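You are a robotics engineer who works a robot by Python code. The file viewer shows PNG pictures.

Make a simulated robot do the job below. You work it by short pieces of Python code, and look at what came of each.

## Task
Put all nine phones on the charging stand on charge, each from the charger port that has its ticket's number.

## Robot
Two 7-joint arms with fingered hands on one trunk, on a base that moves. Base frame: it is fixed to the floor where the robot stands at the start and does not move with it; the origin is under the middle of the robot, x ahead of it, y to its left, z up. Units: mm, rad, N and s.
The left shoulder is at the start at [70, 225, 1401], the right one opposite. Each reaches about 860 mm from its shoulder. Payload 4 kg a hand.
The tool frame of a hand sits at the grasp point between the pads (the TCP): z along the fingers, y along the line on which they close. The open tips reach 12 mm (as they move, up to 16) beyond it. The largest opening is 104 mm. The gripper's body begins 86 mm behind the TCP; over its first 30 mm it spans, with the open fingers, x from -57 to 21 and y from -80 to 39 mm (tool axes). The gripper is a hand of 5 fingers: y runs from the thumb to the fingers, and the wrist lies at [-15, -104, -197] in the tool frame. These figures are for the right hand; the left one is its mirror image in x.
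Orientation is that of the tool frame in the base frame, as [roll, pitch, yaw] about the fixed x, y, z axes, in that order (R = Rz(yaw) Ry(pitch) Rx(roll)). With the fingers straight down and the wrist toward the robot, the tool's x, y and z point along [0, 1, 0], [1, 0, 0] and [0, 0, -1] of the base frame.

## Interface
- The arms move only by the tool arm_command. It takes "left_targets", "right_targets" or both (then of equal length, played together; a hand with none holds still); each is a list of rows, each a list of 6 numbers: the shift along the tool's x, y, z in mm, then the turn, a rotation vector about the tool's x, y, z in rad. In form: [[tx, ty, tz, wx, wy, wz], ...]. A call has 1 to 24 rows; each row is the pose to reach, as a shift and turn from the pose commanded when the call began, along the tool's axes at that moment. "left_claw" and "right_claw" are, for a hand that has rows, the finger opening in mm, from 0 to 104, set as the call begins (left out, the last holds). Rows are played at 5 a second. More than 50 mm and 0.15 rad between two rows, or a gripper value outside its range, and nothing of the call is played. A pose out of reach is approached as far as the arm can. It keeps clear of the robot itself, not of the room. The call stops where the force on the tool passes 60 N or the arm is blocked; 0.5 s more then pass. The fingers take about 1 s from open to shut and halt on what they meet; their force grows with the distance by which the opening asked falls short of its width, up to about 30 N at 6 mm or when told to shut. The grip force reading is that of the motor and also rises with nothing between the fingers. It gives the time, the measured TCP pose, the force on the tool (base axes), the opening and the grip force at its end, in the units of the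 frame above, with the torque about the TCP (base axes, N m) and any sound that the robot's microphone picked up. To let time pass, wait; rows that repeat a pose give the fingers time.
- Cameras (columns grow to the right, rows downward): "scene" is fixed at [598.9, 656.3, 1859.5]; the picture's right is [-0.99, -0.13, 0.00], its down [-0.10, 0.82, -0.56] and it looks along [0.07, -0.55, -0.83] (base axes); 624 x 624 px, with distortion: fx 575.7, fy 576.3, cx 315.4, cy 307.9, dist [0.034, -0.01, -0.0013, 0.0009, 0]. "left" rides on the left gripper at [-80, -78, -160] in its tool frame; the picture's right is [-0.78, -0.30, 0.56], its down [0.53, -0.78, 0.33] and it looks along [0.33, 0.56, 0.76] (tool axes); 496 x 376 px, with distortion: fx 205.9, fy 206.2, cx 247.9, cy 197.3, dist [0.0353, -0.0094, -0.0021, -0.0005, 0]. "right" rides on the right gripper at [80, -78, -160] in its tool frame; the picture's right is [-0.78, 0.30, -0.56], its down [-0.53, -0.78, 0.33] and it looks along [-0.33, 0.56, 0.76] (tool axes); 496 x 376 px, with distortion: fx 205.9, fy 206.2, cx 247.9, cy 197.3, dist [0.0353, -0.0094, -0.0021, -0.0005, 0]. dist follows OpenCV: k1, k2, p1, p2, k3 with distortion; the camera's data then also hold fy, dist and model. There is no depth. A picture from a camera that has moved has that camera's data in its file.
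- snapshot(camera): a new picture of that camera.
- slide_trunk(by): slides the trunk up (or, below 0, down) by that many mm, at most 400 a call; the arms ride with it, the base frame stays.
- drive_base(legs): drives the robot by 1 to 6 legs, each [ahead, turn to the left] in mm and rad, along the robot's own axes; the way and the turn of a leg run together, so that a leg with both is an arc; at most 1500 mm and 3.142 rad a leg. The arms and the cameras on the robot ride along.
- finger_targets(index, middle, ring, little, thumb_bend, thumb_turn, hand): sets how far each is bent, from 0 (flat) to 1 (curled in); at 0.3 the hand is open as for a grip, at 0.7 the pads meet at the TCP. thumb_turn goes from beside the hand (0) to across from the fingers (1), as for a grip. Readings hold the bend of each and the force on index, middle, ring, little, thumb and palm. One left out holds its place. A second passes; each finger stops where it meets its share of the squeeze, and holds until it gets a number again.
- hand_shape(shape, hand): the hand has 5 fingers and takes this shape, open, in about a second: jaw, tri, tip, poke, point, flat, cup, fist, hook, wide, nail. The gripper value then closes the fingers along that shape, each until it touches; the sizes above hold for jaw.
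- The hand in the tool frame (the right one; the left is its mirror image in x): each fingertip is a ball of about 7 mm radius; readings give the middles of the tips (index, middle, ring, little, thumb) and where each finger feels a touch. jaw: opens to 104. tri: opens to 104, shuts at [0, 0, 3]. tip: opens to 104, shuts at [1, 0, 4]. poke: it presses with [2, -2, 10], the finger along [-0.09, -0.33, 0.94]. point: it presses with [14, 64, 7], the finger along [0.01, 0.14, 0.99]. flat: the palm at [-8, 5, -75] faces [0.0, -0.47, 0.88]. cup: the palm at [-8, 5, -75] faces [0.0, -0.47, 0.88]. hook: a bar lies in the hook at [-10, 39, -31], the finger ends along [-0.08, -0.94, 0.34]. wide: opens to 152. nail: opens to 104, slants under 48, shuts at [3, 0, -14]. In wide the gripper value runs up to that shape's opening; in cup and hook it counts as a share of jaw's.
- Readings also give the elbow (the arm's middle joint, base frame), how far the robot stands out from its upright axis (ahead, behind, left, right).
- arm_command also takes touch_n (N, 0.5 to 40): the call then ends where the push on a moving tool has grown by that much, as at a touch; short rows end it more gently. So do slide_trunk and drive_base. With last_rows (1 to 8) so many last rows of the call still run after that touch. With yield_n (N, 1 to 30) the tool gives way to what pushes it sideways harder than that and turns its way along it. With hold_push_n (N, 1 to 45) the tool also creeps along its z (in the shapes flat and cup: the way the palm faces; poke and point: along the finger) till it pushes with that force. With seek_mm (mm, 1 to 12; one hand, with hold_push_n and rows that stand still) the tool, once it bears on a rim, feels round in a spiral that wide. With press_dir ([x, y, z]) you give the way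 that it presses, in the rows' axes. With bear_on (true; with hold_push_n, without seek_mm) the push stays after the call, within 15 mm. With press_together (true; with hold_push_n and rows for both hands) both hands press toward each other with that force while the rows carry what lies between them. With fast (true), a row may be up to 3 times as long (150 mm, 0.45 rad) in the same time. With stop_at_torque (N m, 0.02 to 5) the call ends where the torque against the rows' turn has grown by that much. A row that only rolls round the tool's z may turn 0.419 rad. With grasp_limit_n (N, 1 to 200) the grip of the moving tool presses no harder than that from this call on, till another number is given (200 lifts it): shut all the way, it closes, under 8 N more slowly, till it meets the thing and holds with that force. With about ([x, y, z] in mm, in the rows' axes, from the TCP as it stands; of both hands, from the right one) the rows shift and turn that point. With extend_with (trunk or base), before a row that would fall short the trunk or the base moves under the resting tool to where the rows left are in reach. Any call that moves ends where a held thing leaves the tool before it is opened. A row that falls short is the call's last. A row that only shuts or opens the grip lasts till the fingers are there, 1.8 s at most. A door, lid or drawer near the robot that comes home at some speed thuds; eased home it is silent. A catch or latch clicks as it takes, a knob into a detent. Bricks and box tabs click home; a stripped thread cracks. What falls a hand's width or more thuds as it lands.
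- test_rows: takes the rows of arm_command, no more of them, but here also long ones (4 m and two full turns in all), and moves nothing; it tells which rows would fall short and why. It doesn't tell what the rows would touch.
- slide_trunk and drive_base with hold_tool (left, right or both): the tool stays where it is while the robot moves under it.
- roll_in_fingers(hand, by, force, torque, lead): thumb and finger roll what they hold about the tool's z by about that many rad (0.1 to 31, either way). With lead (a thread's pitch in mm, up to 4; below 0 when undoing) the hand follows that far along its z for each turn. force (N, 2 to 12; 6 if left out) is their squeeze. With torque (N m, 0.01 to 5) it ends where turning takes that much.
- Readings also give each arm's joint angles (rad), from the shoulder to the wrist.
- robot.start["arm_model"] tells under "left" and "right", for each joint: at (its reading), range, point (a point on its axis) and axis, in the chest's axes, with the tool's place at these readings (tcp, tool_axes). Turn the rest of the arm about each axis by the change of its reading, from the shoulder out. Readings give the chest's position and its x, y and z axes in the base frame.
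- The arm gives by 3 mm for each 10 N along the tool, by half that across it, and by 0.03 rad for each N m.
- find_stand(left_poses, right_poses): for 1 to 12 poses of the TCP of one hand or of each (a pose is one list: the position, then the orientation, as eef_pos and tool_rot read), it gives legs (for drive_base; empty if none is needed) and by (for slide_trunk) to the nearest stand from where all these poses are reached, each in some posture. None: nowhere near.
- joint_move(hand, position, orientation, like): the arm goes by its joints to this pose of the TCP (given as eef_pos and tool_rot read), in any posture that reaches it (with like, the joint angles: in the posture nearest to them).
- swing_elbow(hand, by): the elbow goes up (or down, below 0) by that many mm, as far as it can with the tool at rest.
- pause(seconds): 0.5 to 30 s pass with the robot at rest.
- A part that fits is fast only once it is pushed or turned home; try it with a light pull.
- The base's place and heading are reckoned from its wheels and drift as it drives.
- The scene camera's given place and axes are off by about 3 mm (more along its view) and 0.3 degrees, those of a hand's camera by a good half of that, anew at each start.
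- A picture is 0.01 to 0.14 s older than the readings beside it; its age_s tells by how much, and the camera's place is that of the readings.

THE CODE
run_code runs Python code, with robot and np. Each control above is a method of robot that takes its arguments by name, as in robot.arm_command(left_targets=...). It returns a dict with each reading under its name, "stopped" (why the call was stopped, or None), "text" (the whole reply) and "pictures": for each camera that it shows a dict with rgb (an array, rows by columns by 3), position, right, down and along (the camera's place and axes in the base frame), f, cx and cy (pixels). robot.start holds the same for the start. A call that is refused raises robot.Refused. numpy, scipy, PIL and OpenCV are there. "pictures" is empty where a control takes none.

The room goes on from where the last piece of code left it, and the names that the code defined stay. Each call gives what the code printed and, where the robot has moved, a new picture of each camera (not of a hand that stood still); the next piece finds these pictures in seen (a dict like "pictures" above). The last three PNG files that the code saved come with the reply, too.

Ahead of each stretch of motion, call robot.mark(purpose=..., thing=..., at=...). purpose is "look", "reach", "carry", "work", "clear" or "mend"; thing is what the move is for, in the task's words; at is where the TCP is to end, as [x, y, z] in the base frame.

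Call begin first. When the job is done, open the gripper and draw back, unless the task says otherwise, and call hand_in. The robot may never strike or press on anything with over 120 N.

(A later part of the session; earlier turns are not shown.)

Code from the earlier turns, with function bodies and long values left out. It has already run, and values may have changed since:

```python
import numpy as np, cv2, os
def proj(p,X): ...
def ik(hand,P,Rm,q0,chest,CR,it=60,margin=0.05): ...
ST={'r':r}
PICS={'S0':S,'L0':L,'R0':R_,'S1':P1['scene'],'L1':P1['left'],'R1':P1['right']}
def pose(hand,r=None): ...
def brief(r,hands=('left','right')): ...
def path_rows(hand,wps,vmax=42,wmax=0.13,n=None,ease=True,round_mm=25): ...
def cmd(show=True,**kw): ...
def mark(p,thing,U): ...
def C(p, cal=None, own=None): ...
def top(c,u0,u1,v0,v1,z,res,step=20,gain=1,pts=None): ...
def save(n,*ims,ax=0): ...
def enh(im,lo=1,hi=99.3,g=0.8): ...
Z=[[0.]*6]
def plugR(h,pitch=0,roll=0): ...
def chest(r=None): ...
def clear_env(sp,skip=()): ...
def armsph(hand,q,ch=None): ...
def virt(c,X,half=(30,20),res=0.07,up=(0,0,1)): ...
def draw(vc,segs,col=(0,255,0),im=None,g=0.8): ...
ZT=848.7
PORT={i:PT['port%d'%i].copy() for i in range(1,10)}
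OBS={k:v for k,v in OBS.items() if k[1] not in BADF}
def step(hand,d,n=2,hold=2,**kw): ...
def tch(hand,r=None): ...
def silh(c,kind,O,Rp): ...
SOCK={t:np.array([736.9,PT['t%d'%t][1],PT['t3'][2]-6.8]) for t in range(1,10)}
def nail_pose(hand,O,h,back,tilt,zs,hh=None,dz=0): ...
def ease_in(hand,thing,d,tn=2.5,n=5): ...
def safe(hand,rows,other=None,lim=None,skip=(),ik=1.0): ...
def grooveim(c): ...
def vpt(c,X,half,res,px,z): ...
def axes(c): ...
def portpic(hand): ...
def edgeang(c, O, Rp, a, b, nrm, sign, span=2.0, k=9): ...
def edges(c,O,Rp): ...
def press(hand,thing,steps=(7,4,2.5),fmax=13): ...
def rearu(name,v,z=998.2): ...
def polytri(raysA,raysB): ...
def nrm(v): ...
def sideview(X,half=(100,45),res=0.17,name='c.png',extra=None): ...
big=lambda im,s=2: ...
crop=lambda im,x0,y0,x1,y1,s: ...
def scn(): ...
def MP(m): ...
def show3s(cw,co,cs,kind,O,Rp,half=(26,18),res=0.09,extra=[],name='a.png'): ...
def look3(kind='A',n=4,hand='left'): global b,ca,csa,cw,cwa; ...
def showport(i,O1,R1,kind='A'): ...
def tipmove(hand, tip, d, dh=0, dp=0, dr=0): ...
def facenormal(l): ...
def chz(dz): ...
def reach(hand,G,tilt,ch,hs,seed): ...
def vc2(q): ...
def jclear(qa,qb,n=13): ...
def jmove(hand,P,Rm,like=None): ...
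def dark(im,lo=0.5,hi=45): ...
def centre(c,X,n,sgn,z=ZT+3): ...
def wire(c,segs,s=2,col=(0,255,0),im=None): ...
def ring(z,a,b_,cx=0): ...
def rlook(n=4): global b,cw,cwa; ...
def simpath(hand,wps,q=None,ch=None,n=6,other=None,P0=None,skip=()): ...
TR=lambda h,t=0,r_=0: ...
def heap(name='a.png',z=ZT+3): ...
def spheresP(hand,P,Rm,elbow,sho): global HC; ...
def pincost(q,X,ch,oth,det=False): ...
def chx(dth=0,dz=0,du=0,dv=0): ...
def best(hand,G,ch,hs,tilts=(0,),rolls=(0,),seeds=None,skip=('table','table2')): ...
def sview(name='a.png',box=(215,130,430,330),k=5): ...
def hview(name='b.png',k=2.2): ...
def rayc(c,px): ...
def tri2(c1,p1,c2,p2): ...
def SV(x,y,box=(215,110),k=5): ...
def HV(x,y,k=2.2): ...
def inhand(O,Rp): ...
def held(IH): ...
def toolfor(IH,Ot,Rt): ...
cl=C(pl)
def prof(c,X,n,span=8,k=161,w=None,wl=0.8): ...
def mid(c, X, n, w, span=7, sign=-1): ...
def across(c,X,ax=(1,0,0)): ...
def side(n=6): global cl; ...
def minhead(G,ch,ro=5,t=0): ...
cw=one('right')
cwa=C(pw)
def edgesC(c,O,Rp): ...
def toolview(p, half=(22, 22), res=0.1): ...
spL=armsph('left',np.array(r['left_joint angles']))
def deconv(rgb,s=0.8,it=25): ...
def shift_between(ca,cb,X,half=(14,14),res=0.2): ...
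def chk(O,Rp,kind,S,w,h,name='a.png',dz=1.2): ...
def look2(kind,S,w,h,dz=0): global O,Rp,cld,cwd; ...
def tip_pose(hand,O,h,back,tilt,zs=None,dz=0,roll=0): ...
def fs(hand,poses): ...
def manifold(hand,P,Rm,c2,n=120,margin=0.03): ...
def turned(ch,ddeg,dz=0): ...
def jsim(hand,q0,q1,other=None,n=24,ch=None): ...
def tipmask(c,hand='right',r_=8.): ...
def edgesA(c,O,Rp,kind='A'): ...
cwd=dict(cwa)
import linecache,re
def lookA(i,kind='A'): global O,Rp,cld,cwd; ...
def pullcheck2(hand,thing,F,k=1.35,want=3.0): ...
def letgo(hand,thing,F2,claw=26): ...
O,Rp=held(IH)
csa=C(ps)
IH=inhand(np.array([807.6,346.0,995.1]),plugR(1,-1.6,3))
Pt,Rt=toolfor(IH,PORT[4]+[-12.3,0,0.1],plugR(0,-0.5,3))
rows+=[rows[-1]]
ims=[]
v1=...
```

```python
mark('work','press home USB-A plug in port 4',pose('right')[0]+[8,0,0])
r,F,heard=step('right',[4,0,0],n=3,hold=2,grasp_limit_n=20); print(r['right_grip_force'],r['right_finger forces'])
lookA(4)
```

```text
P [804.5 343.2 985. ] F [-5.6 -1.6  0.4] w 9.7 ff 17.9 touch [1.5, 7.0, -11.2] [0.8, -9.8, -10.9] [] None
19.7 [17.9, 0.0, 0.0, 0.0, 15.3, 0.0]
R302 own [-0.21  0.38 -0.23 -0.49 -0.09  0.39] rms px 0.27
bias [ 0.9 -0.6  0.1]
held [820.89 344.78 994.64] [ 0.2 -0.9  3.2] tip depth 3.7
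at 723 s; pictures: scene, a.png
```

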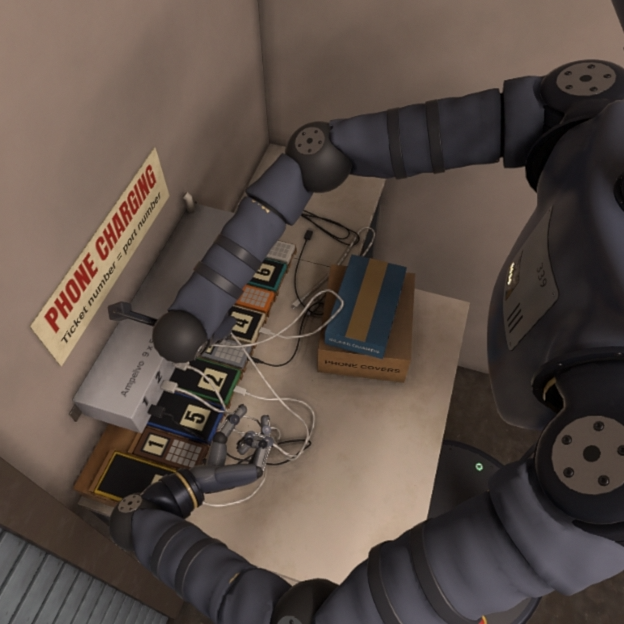

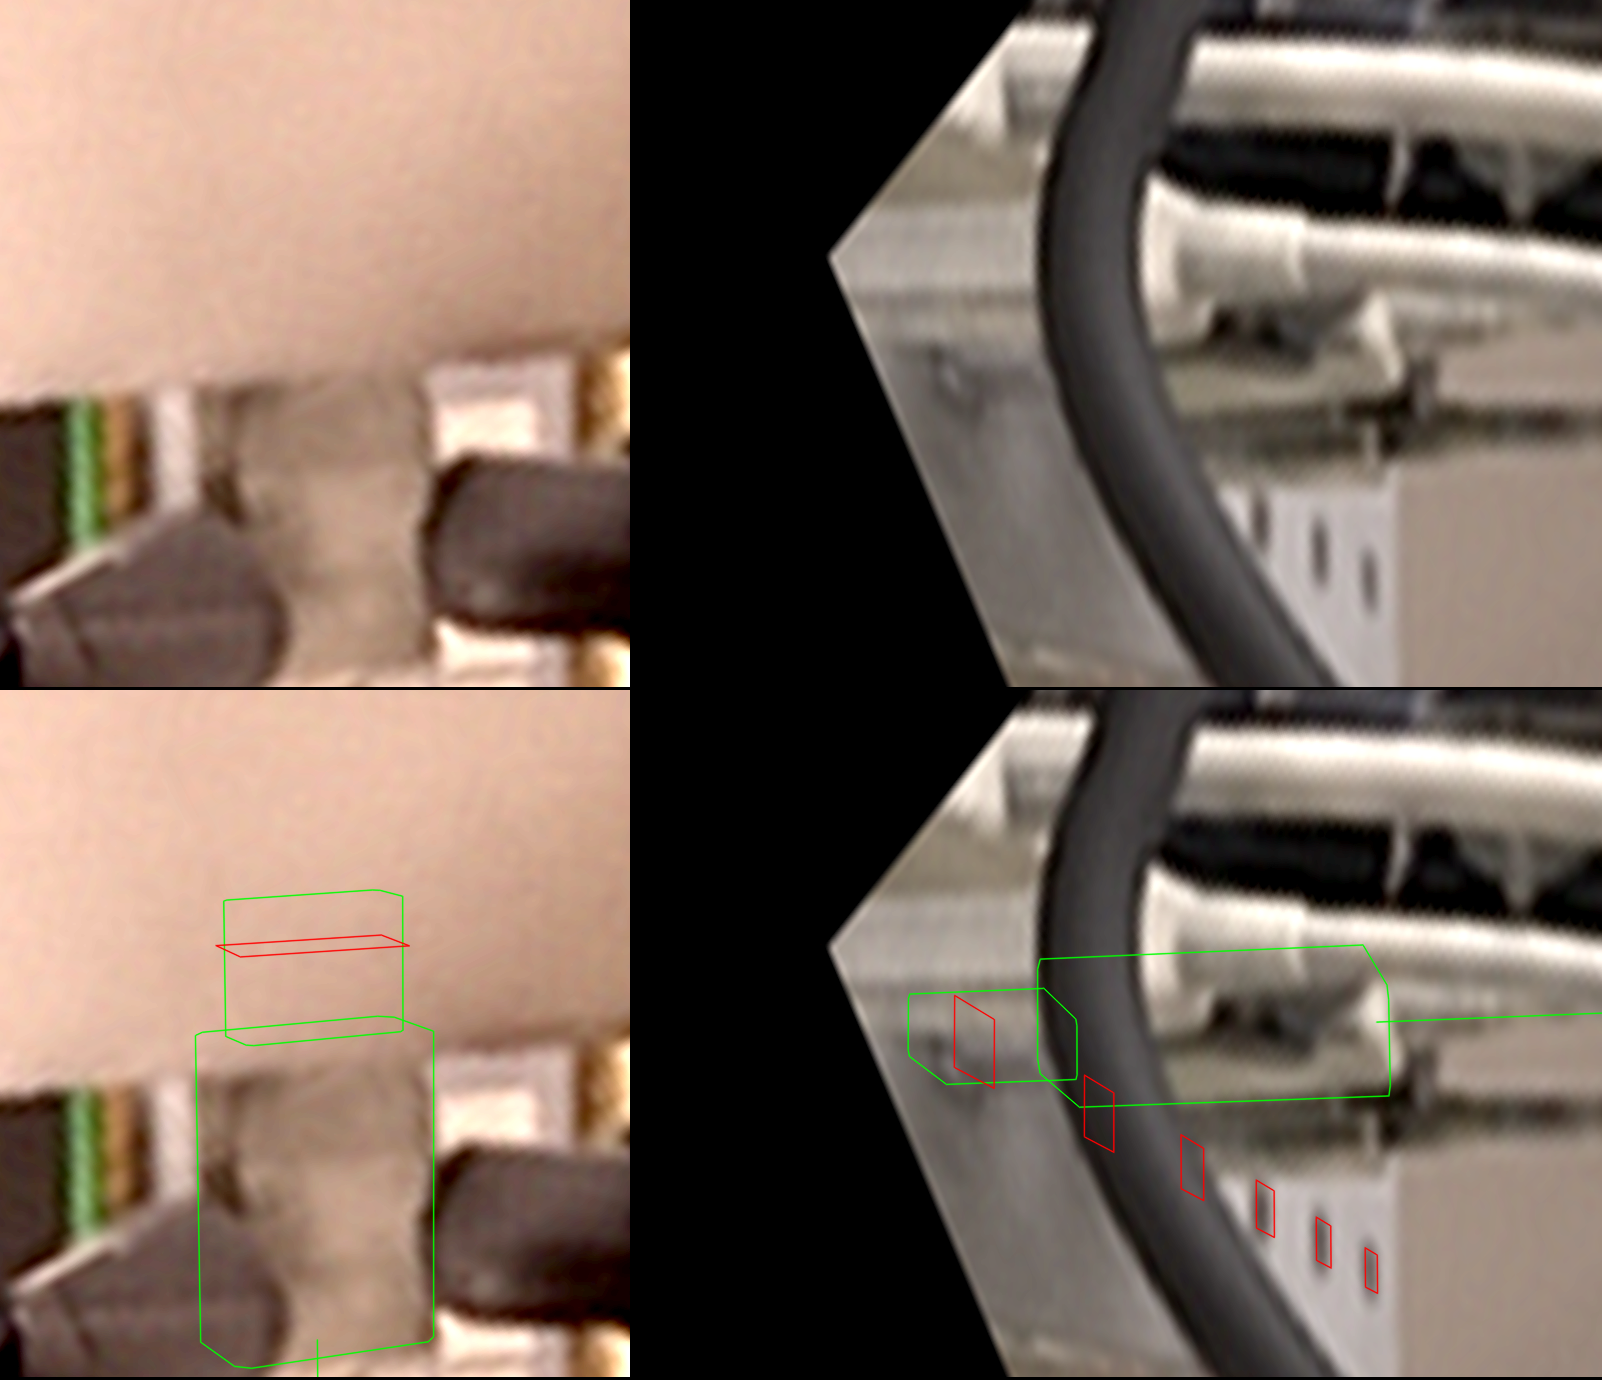

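```python
r,F,heard=step('right',[4,-0.6,-0.4],n=3,hold=2); print(r['right_finger forces'],r['right_wrist_torque'])
lookA(4)
```

```text
P [806.2 343.4 984.9] F [-9.5 -1.8  1.5] w 9.9 ff 18.8 touch [1.2, 7.5, -12.1] [0.9, -9.6, -14.6] [] None
[18.8, 0.1, 0.0, 0.0, 15.1, 0.0] [-0.07, -0.13, -0.06]
R303 own [ 0.24 -0.33  0.25  0.2   0.27  0.08] rms px 0.44
bias [0.6 0.3 0.4]
held [822.91 344.2  994.28] [ 0.2 -0.9  3.2] tip depth 5.7
at 724 s; pictures: scene, a.png
```

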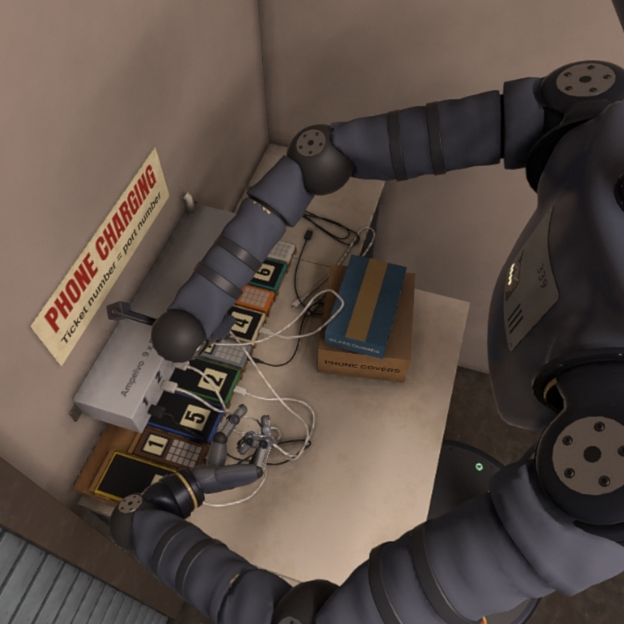

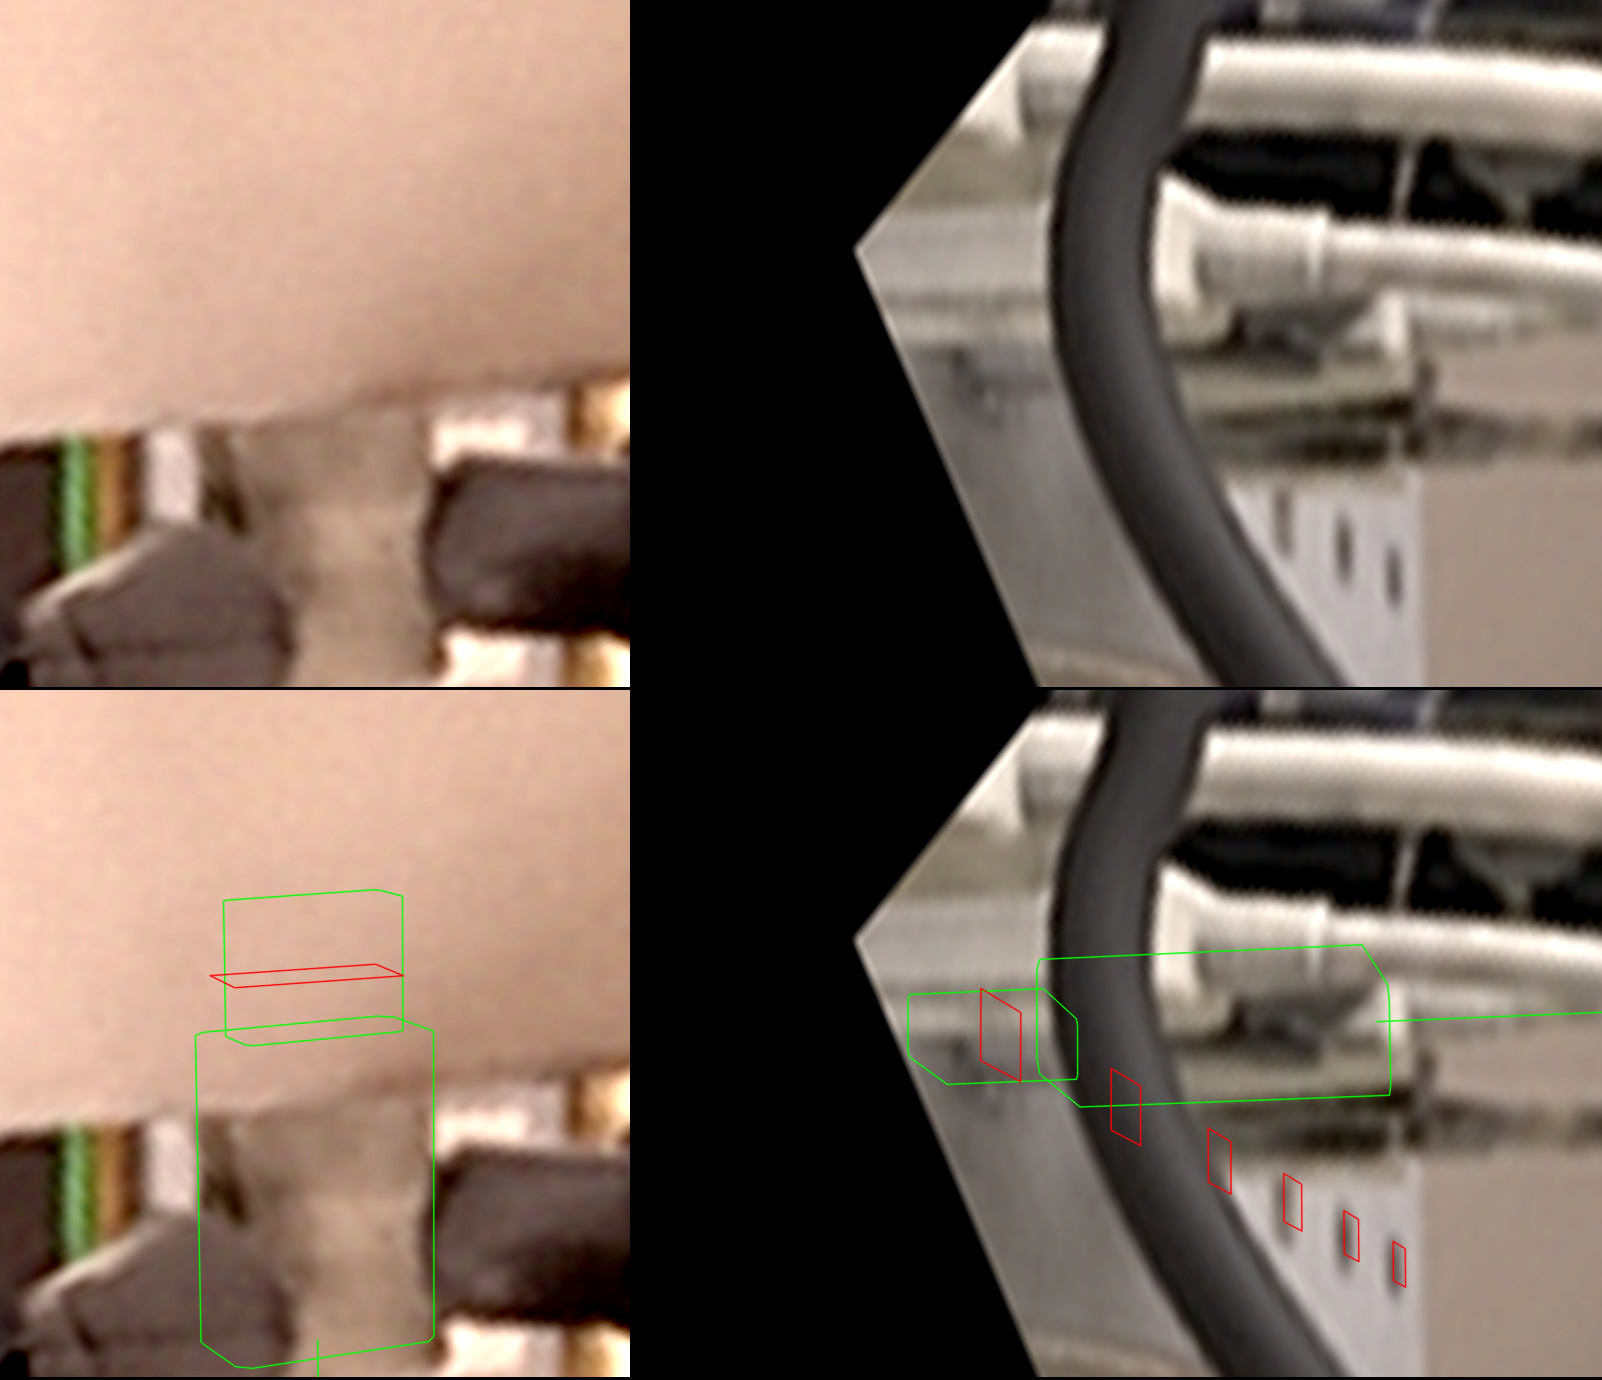

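```python
r,F,heard=step('right',[3.5,-0.5,0.2],n=3,hold=2)
if not heard and abs(F[1])<3 and abs(F[2])<3 and F[0]>-13: F,heard=press('right','USB-A plug in port 4',steps=(3,2),fmax=13.5)
lookA(4)
```

```text
P [809.  343.4 985.1] F [-10.8  -2.4   0.7] w 9.8 ff 21.8 touch [4.0, 6.9, -13.2] [2.1, -9.2, -15.0] [] None
 P [812.6 343.6 985.5] F [-10.1  -2.3   0.5] w 9.5 ff 22.2 touch [4.0, 6.6, -13.1] [0.4, -9.3, -14.4] ['heard: snap'] None
R304 own [ 0.    0.25  0.18  0.04  0.07 -0.07] rms px 0.18
bias [1.2 0.4 0.6]
held [828.76 344.25 994.69] [ 0.2 -0.9  3.2] tip depth 11.5
at 726 s; pictures: scene, right, a.png
```

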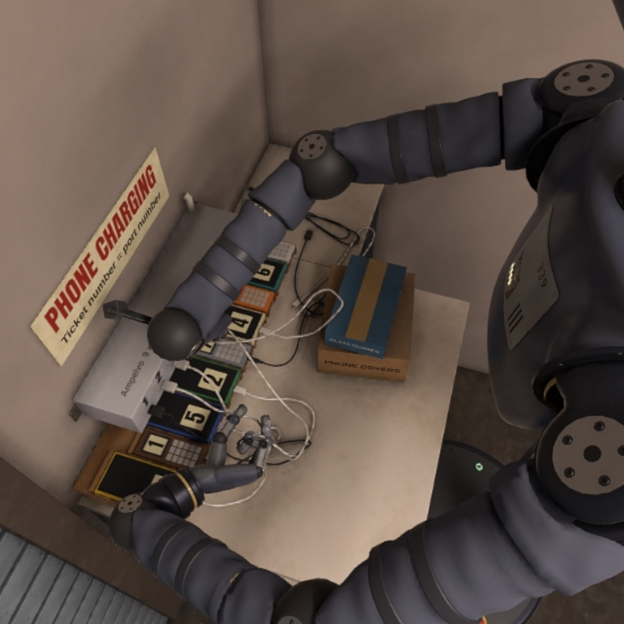

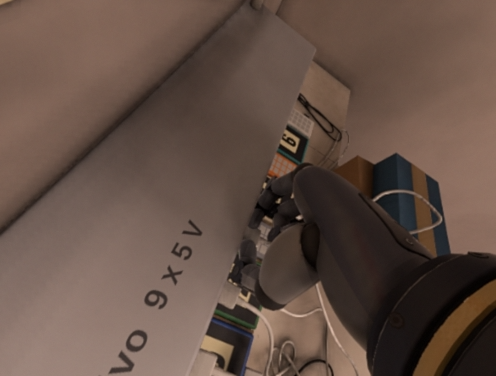

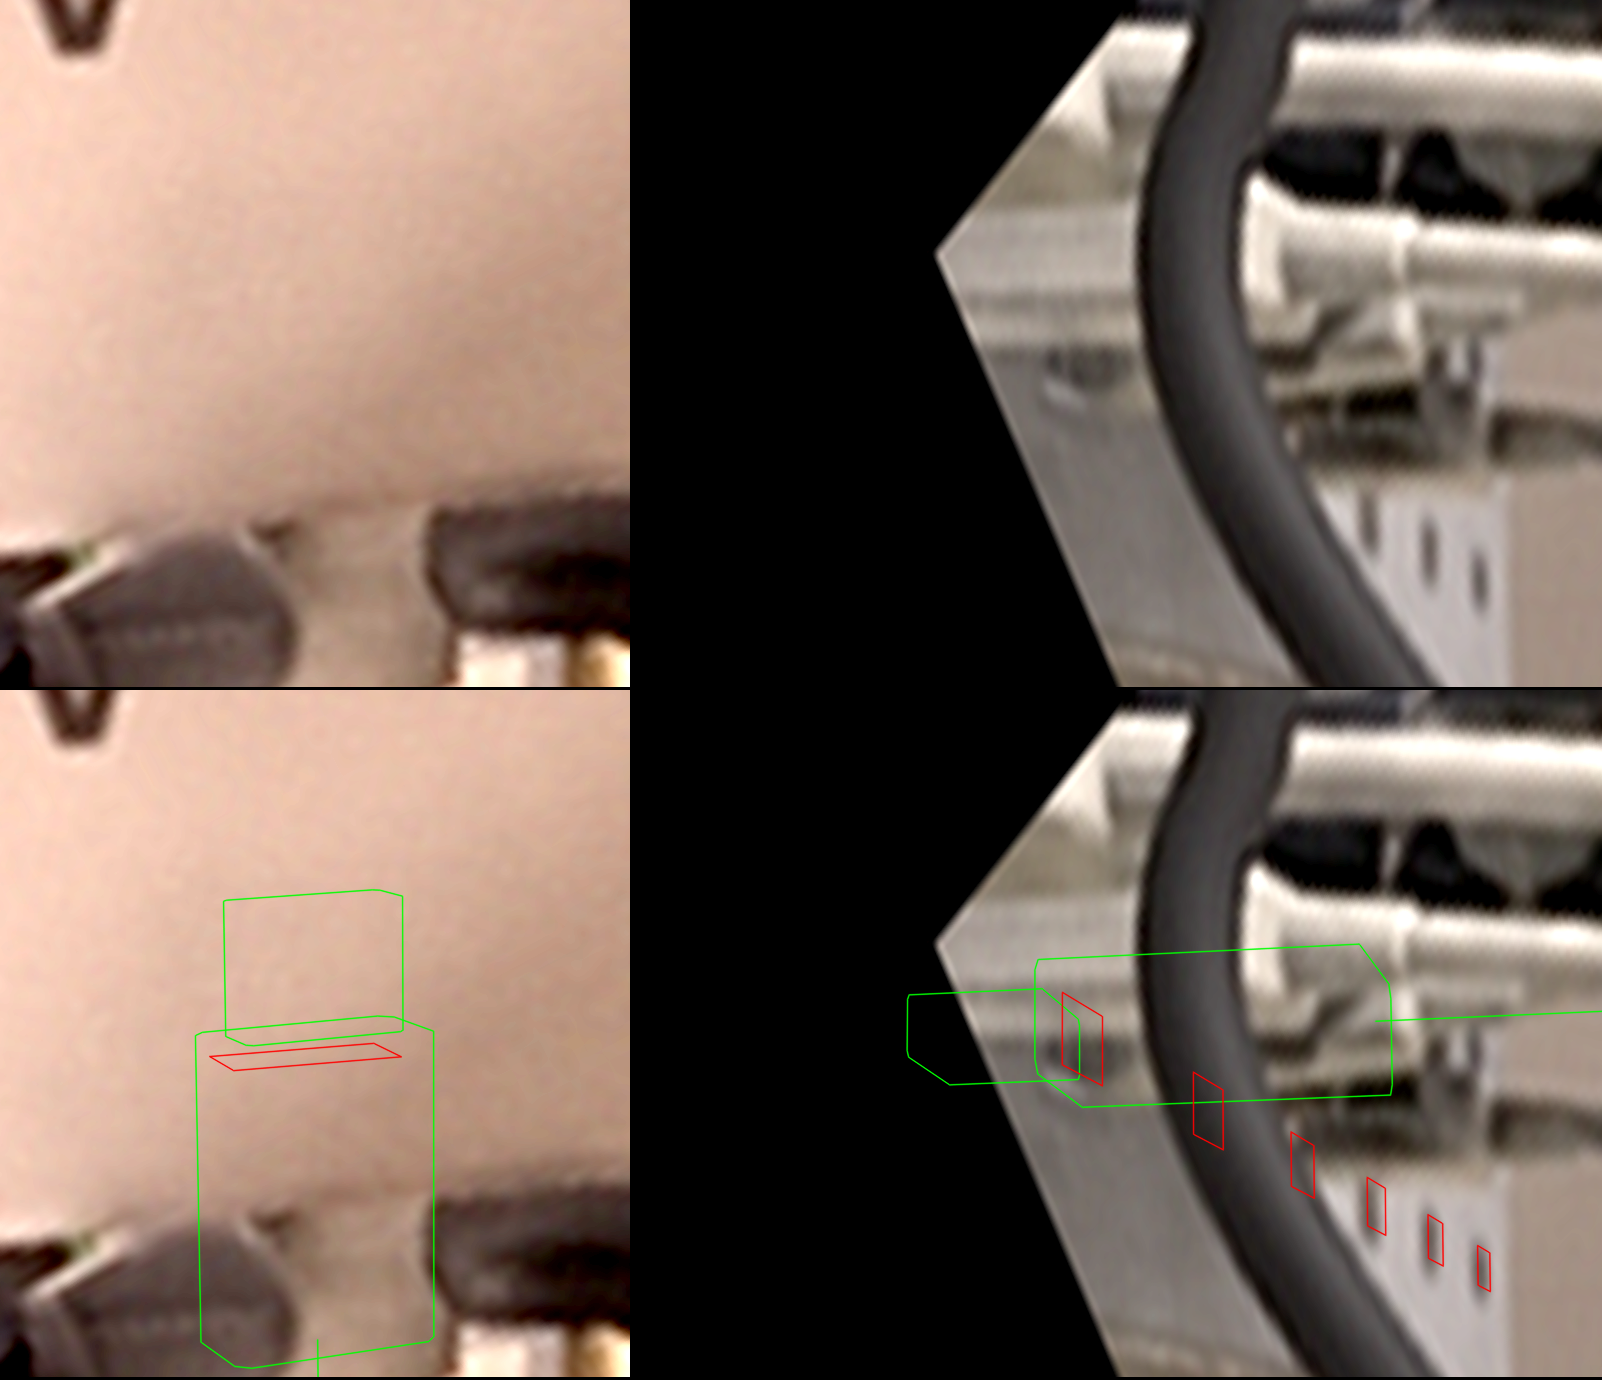

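```python
F2,heard=pullcheck2('right','USB-A plug in port 4',F)
if F2[0]>1.7 and not heard:
    letgo('right','USB-A plug in port 4',F2,claw=20)
    cs=scn(); rlook(); side(); hview('b.png')
    save('a.png',enh(top(cs,520,930,-335,330,ZT+3,0.5),g=0.9))
    v2=virt(cl,PORT[4]-[15,0,0],(45,30),0.09); save('c.png',draw(v2,[]))
```

```text
P [806.5 342.  984. ] F [ 0.7  1.5 -1.1] w 9.2 ff 28.9 touch [10.4, 6.1, -11.0] [7.2, -8.4, -13.5] [] None
 P [806.4 342.6 983.6] F [ 4.3  3.5 -1.6] w 9.1 ff 19.8 touch [3.8, 6.3, -12.3] [3.6, -9.2, -12.6] [] None
 let go [ 798.1  343.1 1018.2] 19.5 None []
R306 own [-1.38  0.37 -1.35  0.27 -0.12  0.84] rms px 0.27
bias [-0.2 -1.  -0.1]
at 730 s; pictures: scene, right, b.png, a.png, c.png
```

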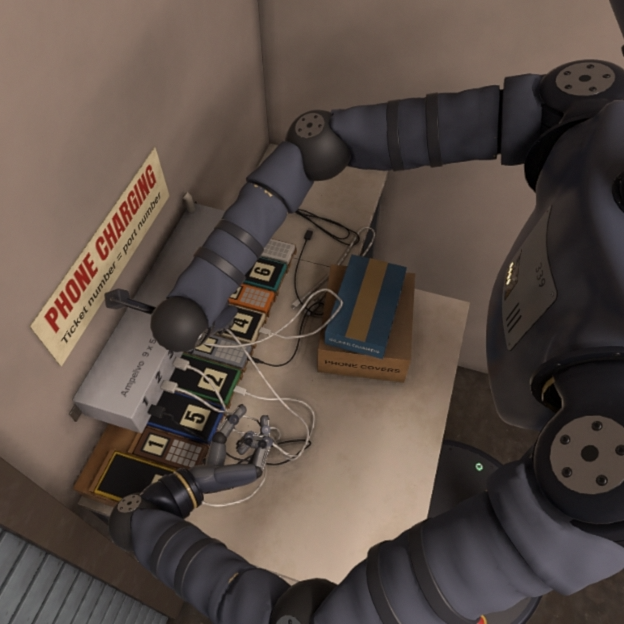

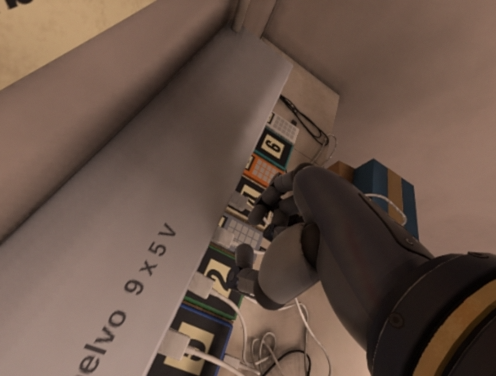

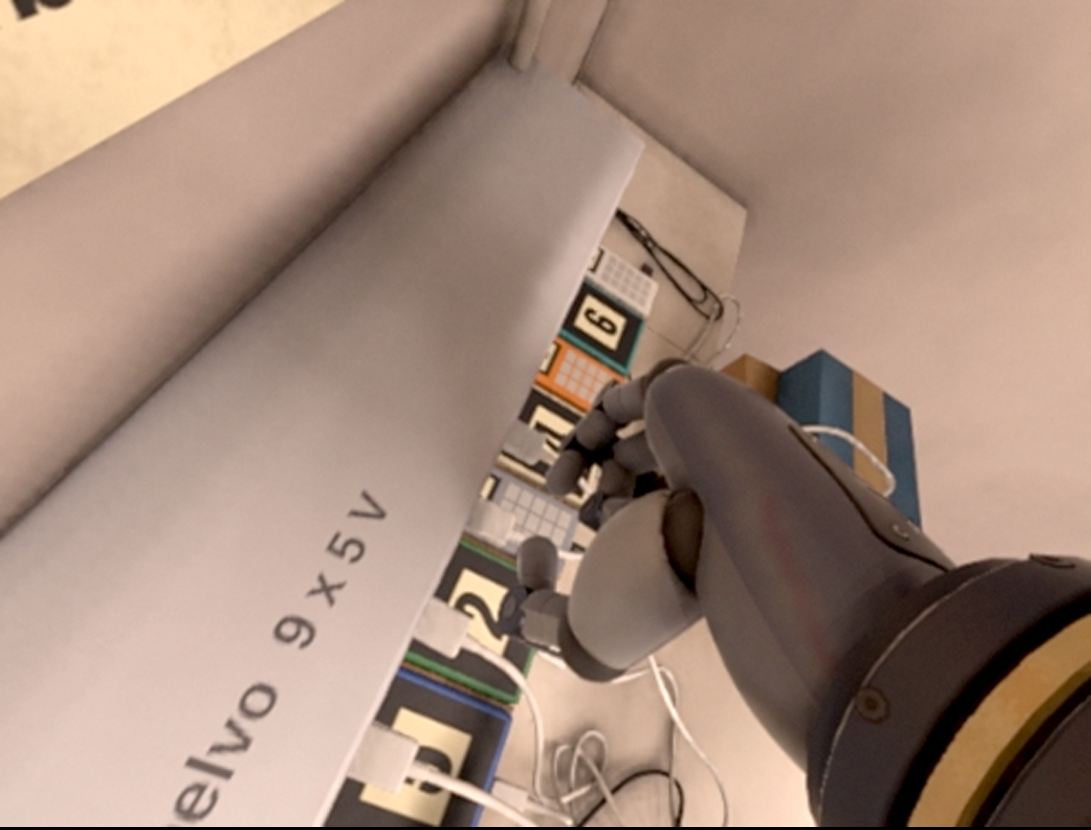

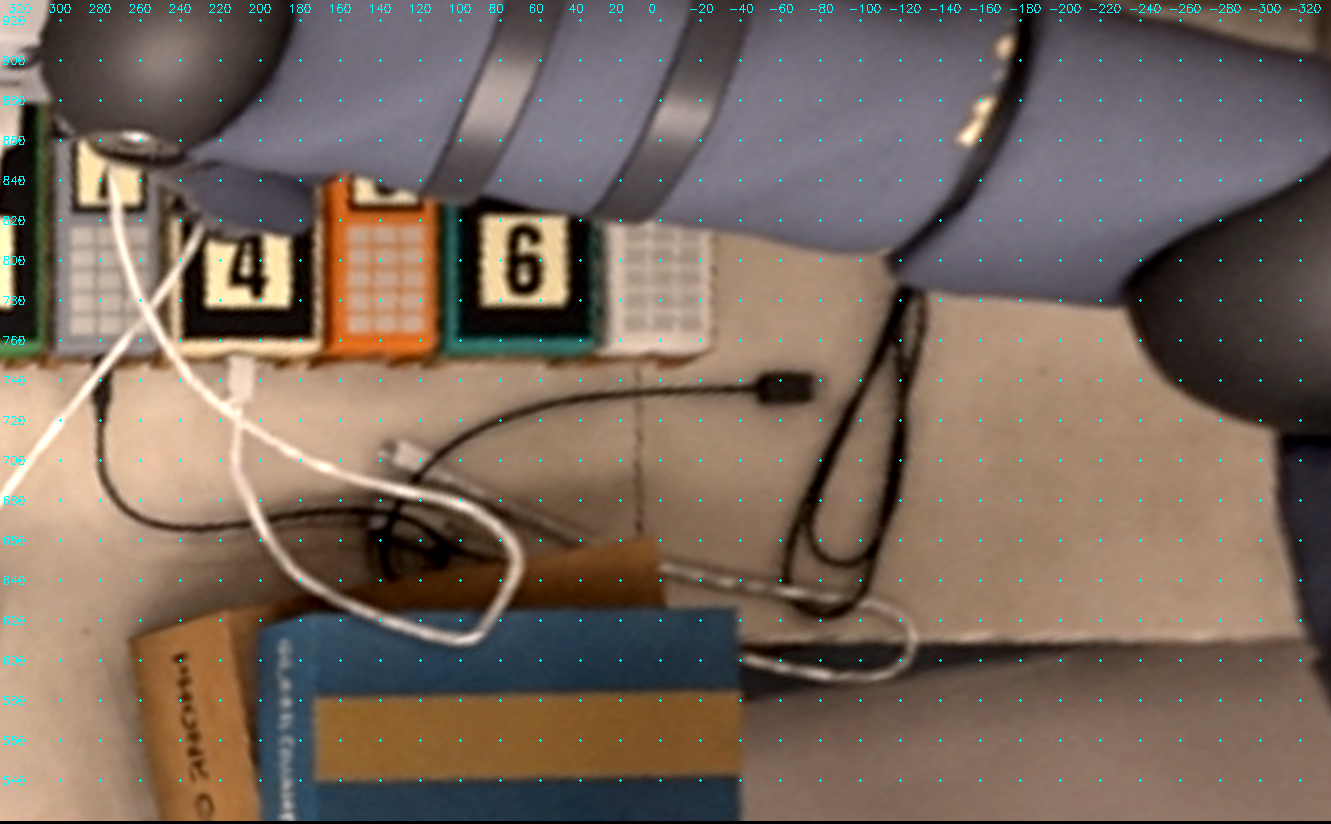

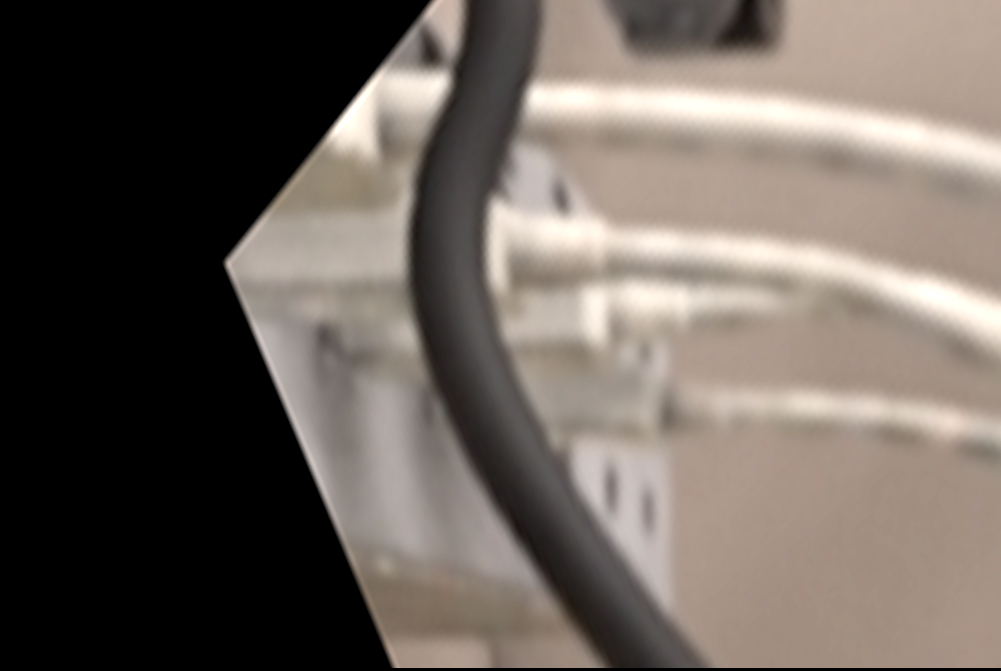

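```python
for k in [k for k in PICS if k.startswith('R') and k[1:].isdigit() and int(k[1:])>=250]:
    c_=C(PICS[k]); q=proj(c_,np.array([[790,-120,853],[880,-110,853],[650,-90,853]]))
    ok=[(0<a[0]<496 and 0<a[1]<376) for a in q]
    if c_['position'][1]<60: print(k,c_['position'].round(0),ok)
c1=C(PICS['R255']); c1['rgb']=deconv(c1['rgb'],0.6,8); c2=C(PICS['R251']); c2['rgb']=deconv(c2['rgb'],0.6,8); c3=C(PICS['R253']); c3['rgb']=deconv(c3['rgb'],0.6,8)
def tv(c_,u0,u1,v0,v1,res): 
    im=top(c_,u0,u1,v0,v1,ZT+4,res); return (np.clip(im/110.,0,1)**0.6*255).astype(np.uint8)
save('a.png',tv(c1,700,925,-175,-70,0.2),tv(c3,700,925,-175,-70,0.2),tv(c2,700,925,-175,-70,0.2),ax=1)
save('b.png',tv(c2,600,800,-150,-40,0.18),tv(c1,600,800,-150,-40,0.18),ax=1)
```

```text
R251 [ 747. -145. 1129.] [np.True_, np.False_, np.True_]
R253 [ 822. -143. 1018.] [np.True_, np.False_, np.True_]
R255 [ 859. -154. 1027.] [np.True_, np.False_, np.True_]
R257 [ 842. -234. 1020.] [np.True_, np.False_, np.True_]
R258 [ 847. -229. 1004.] [np.True_, np.False_, np.True_]
R259 [ 847. -229. 1004.] [np.True_, np.False_, np.True_]
R260 [ 847. -229. 1003.] [np.True_, np.False_, np.True_]
R262 [ 847. -230. 1108.] [np.True_, np.False_, np.True_]
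R273 [ 755. -174. 1115.] [np.True_, np.False_, np.True_]
R292 [ 772. -241. 1040.] [np.False_, np.False_, np.True_]
R293 [ 771. -237. 1016.] [np.False_, np.False_, np.True_]
R294 [ 771. -238. 1015.] [np.False_, np.False_, np.True_]
at 730 s; pictures: a.png, b.png
```

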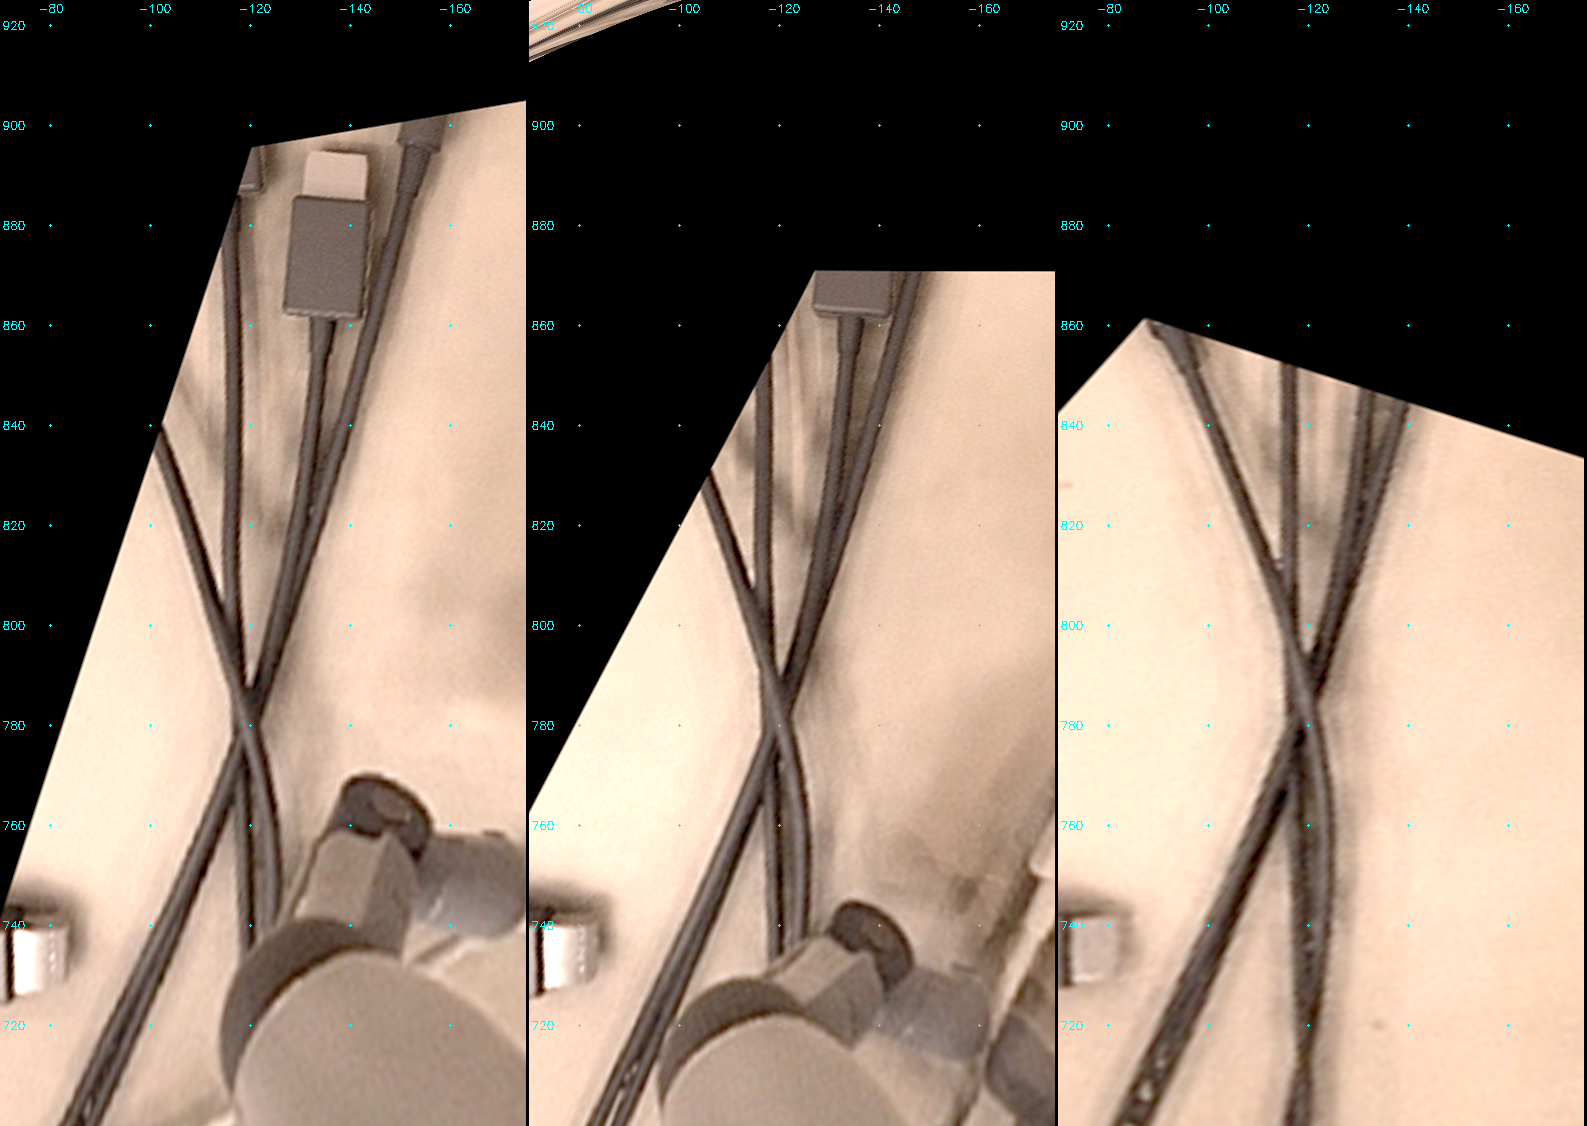

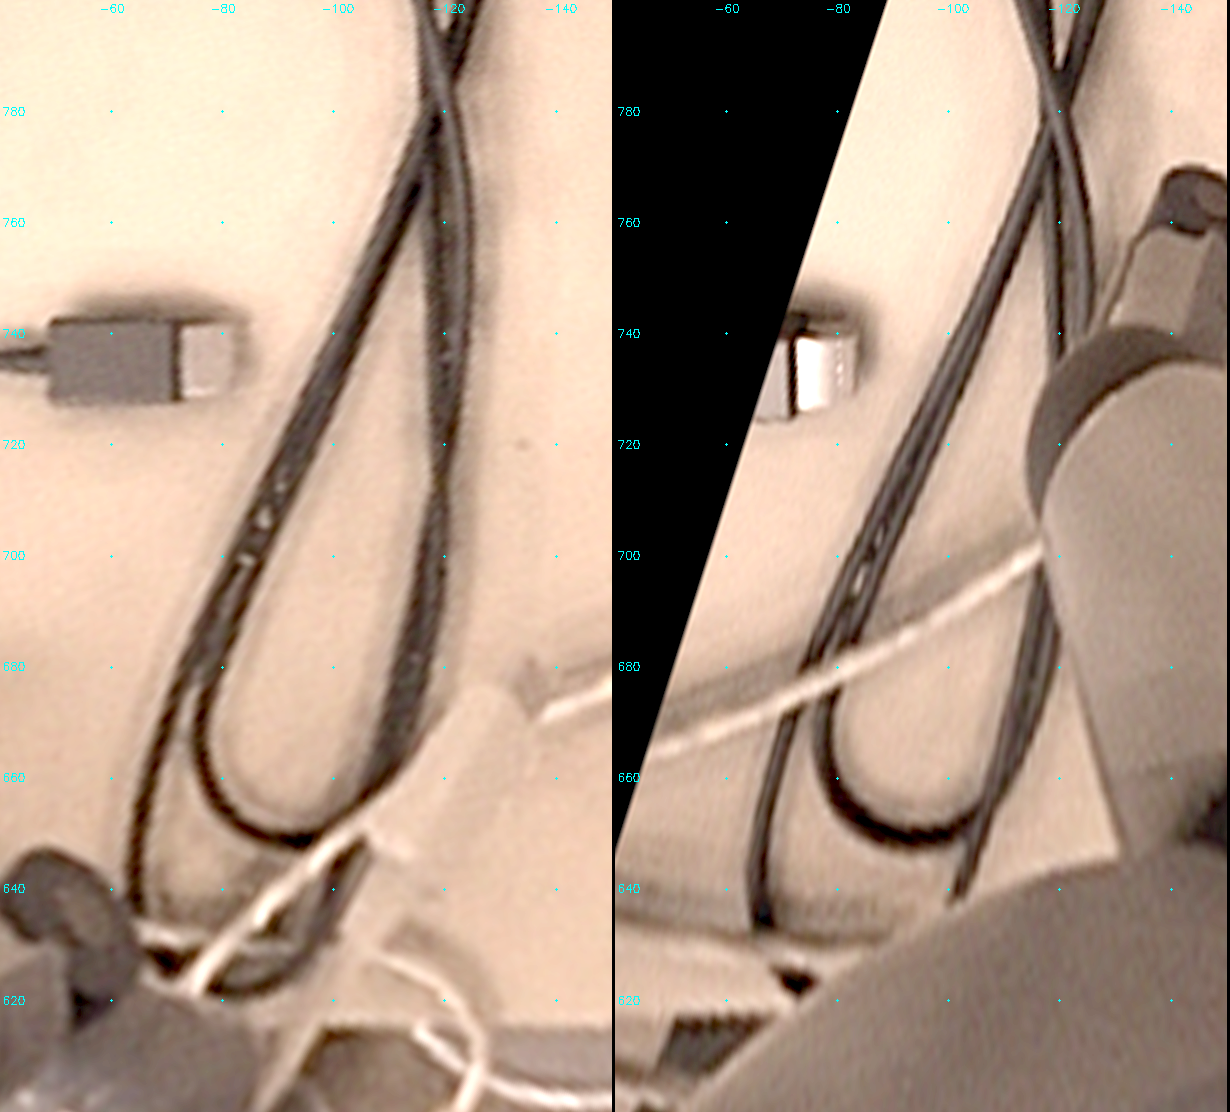

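```python
c4=C(PICS['R296']); c4['rgb']=deconv(c4['rgb'],0.6,8)
save('a.png',enh(top(c4,800,930,-180,-50,ZT+4,0.2),g=0.8),enh(top(csa if False else C(PICS['S'+str(max(int(k[1:]) for k in PICS if re.fullmatch(r'S\d+',k) and int(k[1:])<292))]),800,930,-180,-50,ZT+4,0.2),g=0.8),ax=1)
ch=chest(); qRn=np.array(ST['r']['right_joint angles'])
for h in (25,32,40):
  for t in (4,10,15):
    Pg,Rg=nail_pose('right',(877,-86,0),h,12.5,t,ZT); q,e=ik('right',Pg,Rg,np.array([1.0,0.6,-1.8,0.8,-2,1.6,-0.5]),*ch,margin=0.02,it=150)
    print(h,t,q.round(2),round(e,1),{k:round(v) for k,v in clear_env(armsph('right',q,ch)).items() if v<40})
```

```text
25 4 [ 1.04  0.69 -1.93  0.84 -2.32  0.84 -1.04] 0.1 {'table2': -1, 'charger': 39, 'wall': 10}
25 10 [ 1.03  0.74 -1.95  0.92 -2.43  0.78 -0.87] 0.1 {'table2': -1, 'wall': 26}
25 15 [ 1.02  0.77 -1.95  0.97 -2.55  0.73 -0.72] 0.1 {'table2': 0, 'wall': 37}
32 4 [ 1.04  0.72 -1.96  0.88 -2.37  0.76 -1.08] 0.1 {'table2': -1, 'charger': 38, 'wall': 23}
32 10 [ 1.04  0.77 -1.97  0.94 -2.48  0.69 -0.91] 0.1 {'table2': -1, 'wall': 29}
32 15 [ 1.02  0.8  -1.97  0.98 -2.6   0.64 -0.76] 0.2 {'table2': 0, 'wall': 32}
40 4 [ 1.05  0.75 -1.99  0.91 -2.42  0.66 -1.13] 0.3 {'table2': -1, 'charger': 38, 'wall': 21}
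40 10 [ 1.04  0.79 -1.99  0.95 -2.54  0.58 -0.97] 0.0 {'table2': -1, 'wall': 23}
40 15 [ 1.02  0.83 -1.98  0.98 -2.67  0.52 -0.81] 0.0 {'table2': -1, 'wall': 25}
at 730 s; pictures: a.png
```

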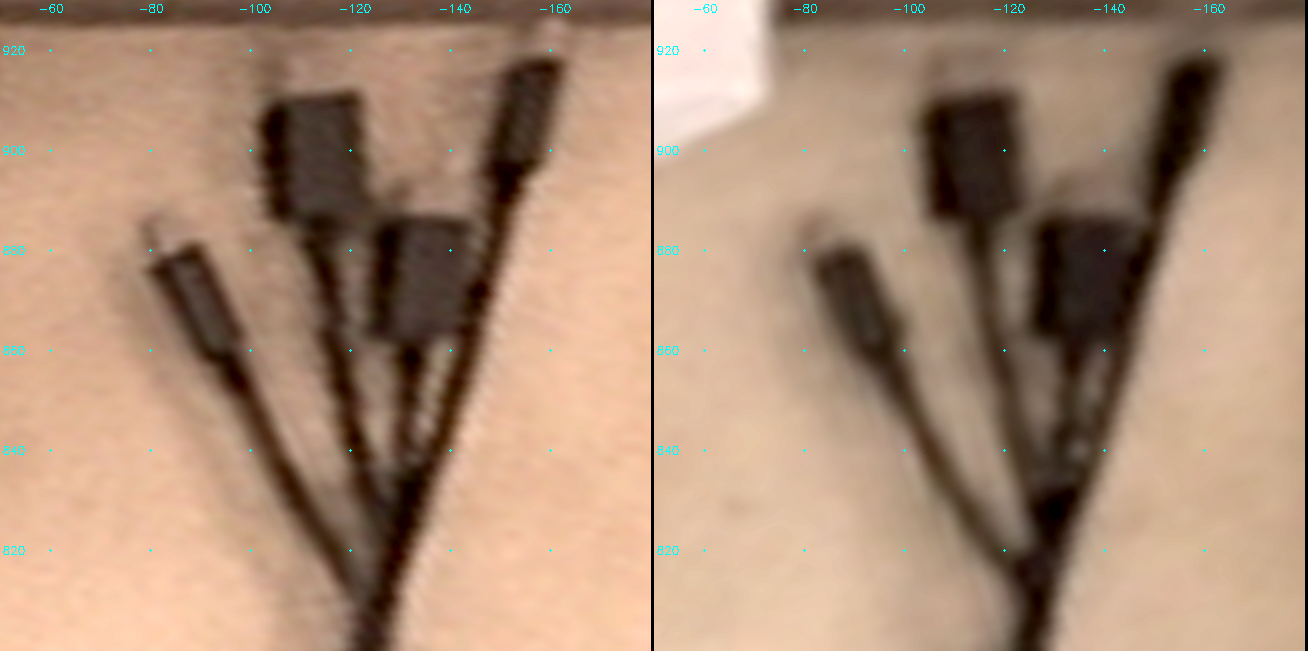

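```python
import inspect
print(Z, SOCK, PORT)
cs=scn(); brief(ST['r'])
save('a.png',cv2.resize(enh(cs['rgb'],g=0.8),None,fx=2,fy=2,interpolation=cv2.INTER_CUBIC))
save('b.png',enh(top(cs,560,940,-330,260,ZT+3,0.55,step=50),g=0.8))
```

```text
[[0.0, 0.0, 0.0, 0.0, 0.0, 0.0]] {1: array([736.9 , 512.07, 906.46]), 2: array([736.9 , 370.79, 906.46]), 3: array([736.9 , 576.97, 906.46]), 4: array([736.9 , 240.75, 906.46]), 5: array([736.9 , 446.82, 906.46]), 6: array([736.9 , 110.58, 906.46]), 7: array([736.9 , 305.92, 906.46]), 8: array([736.9 ,  45.83, 906.46]), 9: array([736.9 , 175.95, 906.46])} {1: array([826.71, 482.64, 994.27]), 2: array([826.83, 436.7 , 994.2 ]), 3: array([826.93, 390.72, 994.26]), 4: array([827.04, 344.77, 994.22]), 5: array([827.12, 298.8 , 994.2 ]), 6: array([827.24, 252.86, 994.17]), 7: array([827.33, 206.88, 994.24]), 8: array([827.44, 160.91, 994.21]), 9: array([827.55, 114.98, 994.13])}
t 730.3 stopped None
  left P [ 661.6  449.  1007.4] h/t/r [ 93.5 -96.7 -28.8] F [-0.5 -0.6 -0.2] w 22.5 g 0.0 tips [0.2, 19.2, 3.8] [-0.2, -19.6, 2.8] ff [0.0, 0.0, 0.0, 0.1, 0.0, 0.0] elb [ 475.  712. 1190.] q [ 0.79  0.46 -1.2   0.88  2.29 -1.73  2.18]
  right P [ 798.1  343.1 1018.2] h/t/r [0.8 9.4 3.5] F [-0.2  0.3  0. ] w 19.5 g 0.1 tips [3.2, 16.9, -13.5] [2.4, -17.7, -15.4] ff [0.0, 0.0, 0.1, 0.0, 0.0, 0.0] elb [ 646.  162. 1315.] q [ 1.33  0.03 -1.8   1.13 -2.    1.78 -0.23]
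  >> right joints allow a turn about the tool's z of: [4.014, -3.142]
at 730 s; pictures: a.png, b.png
```

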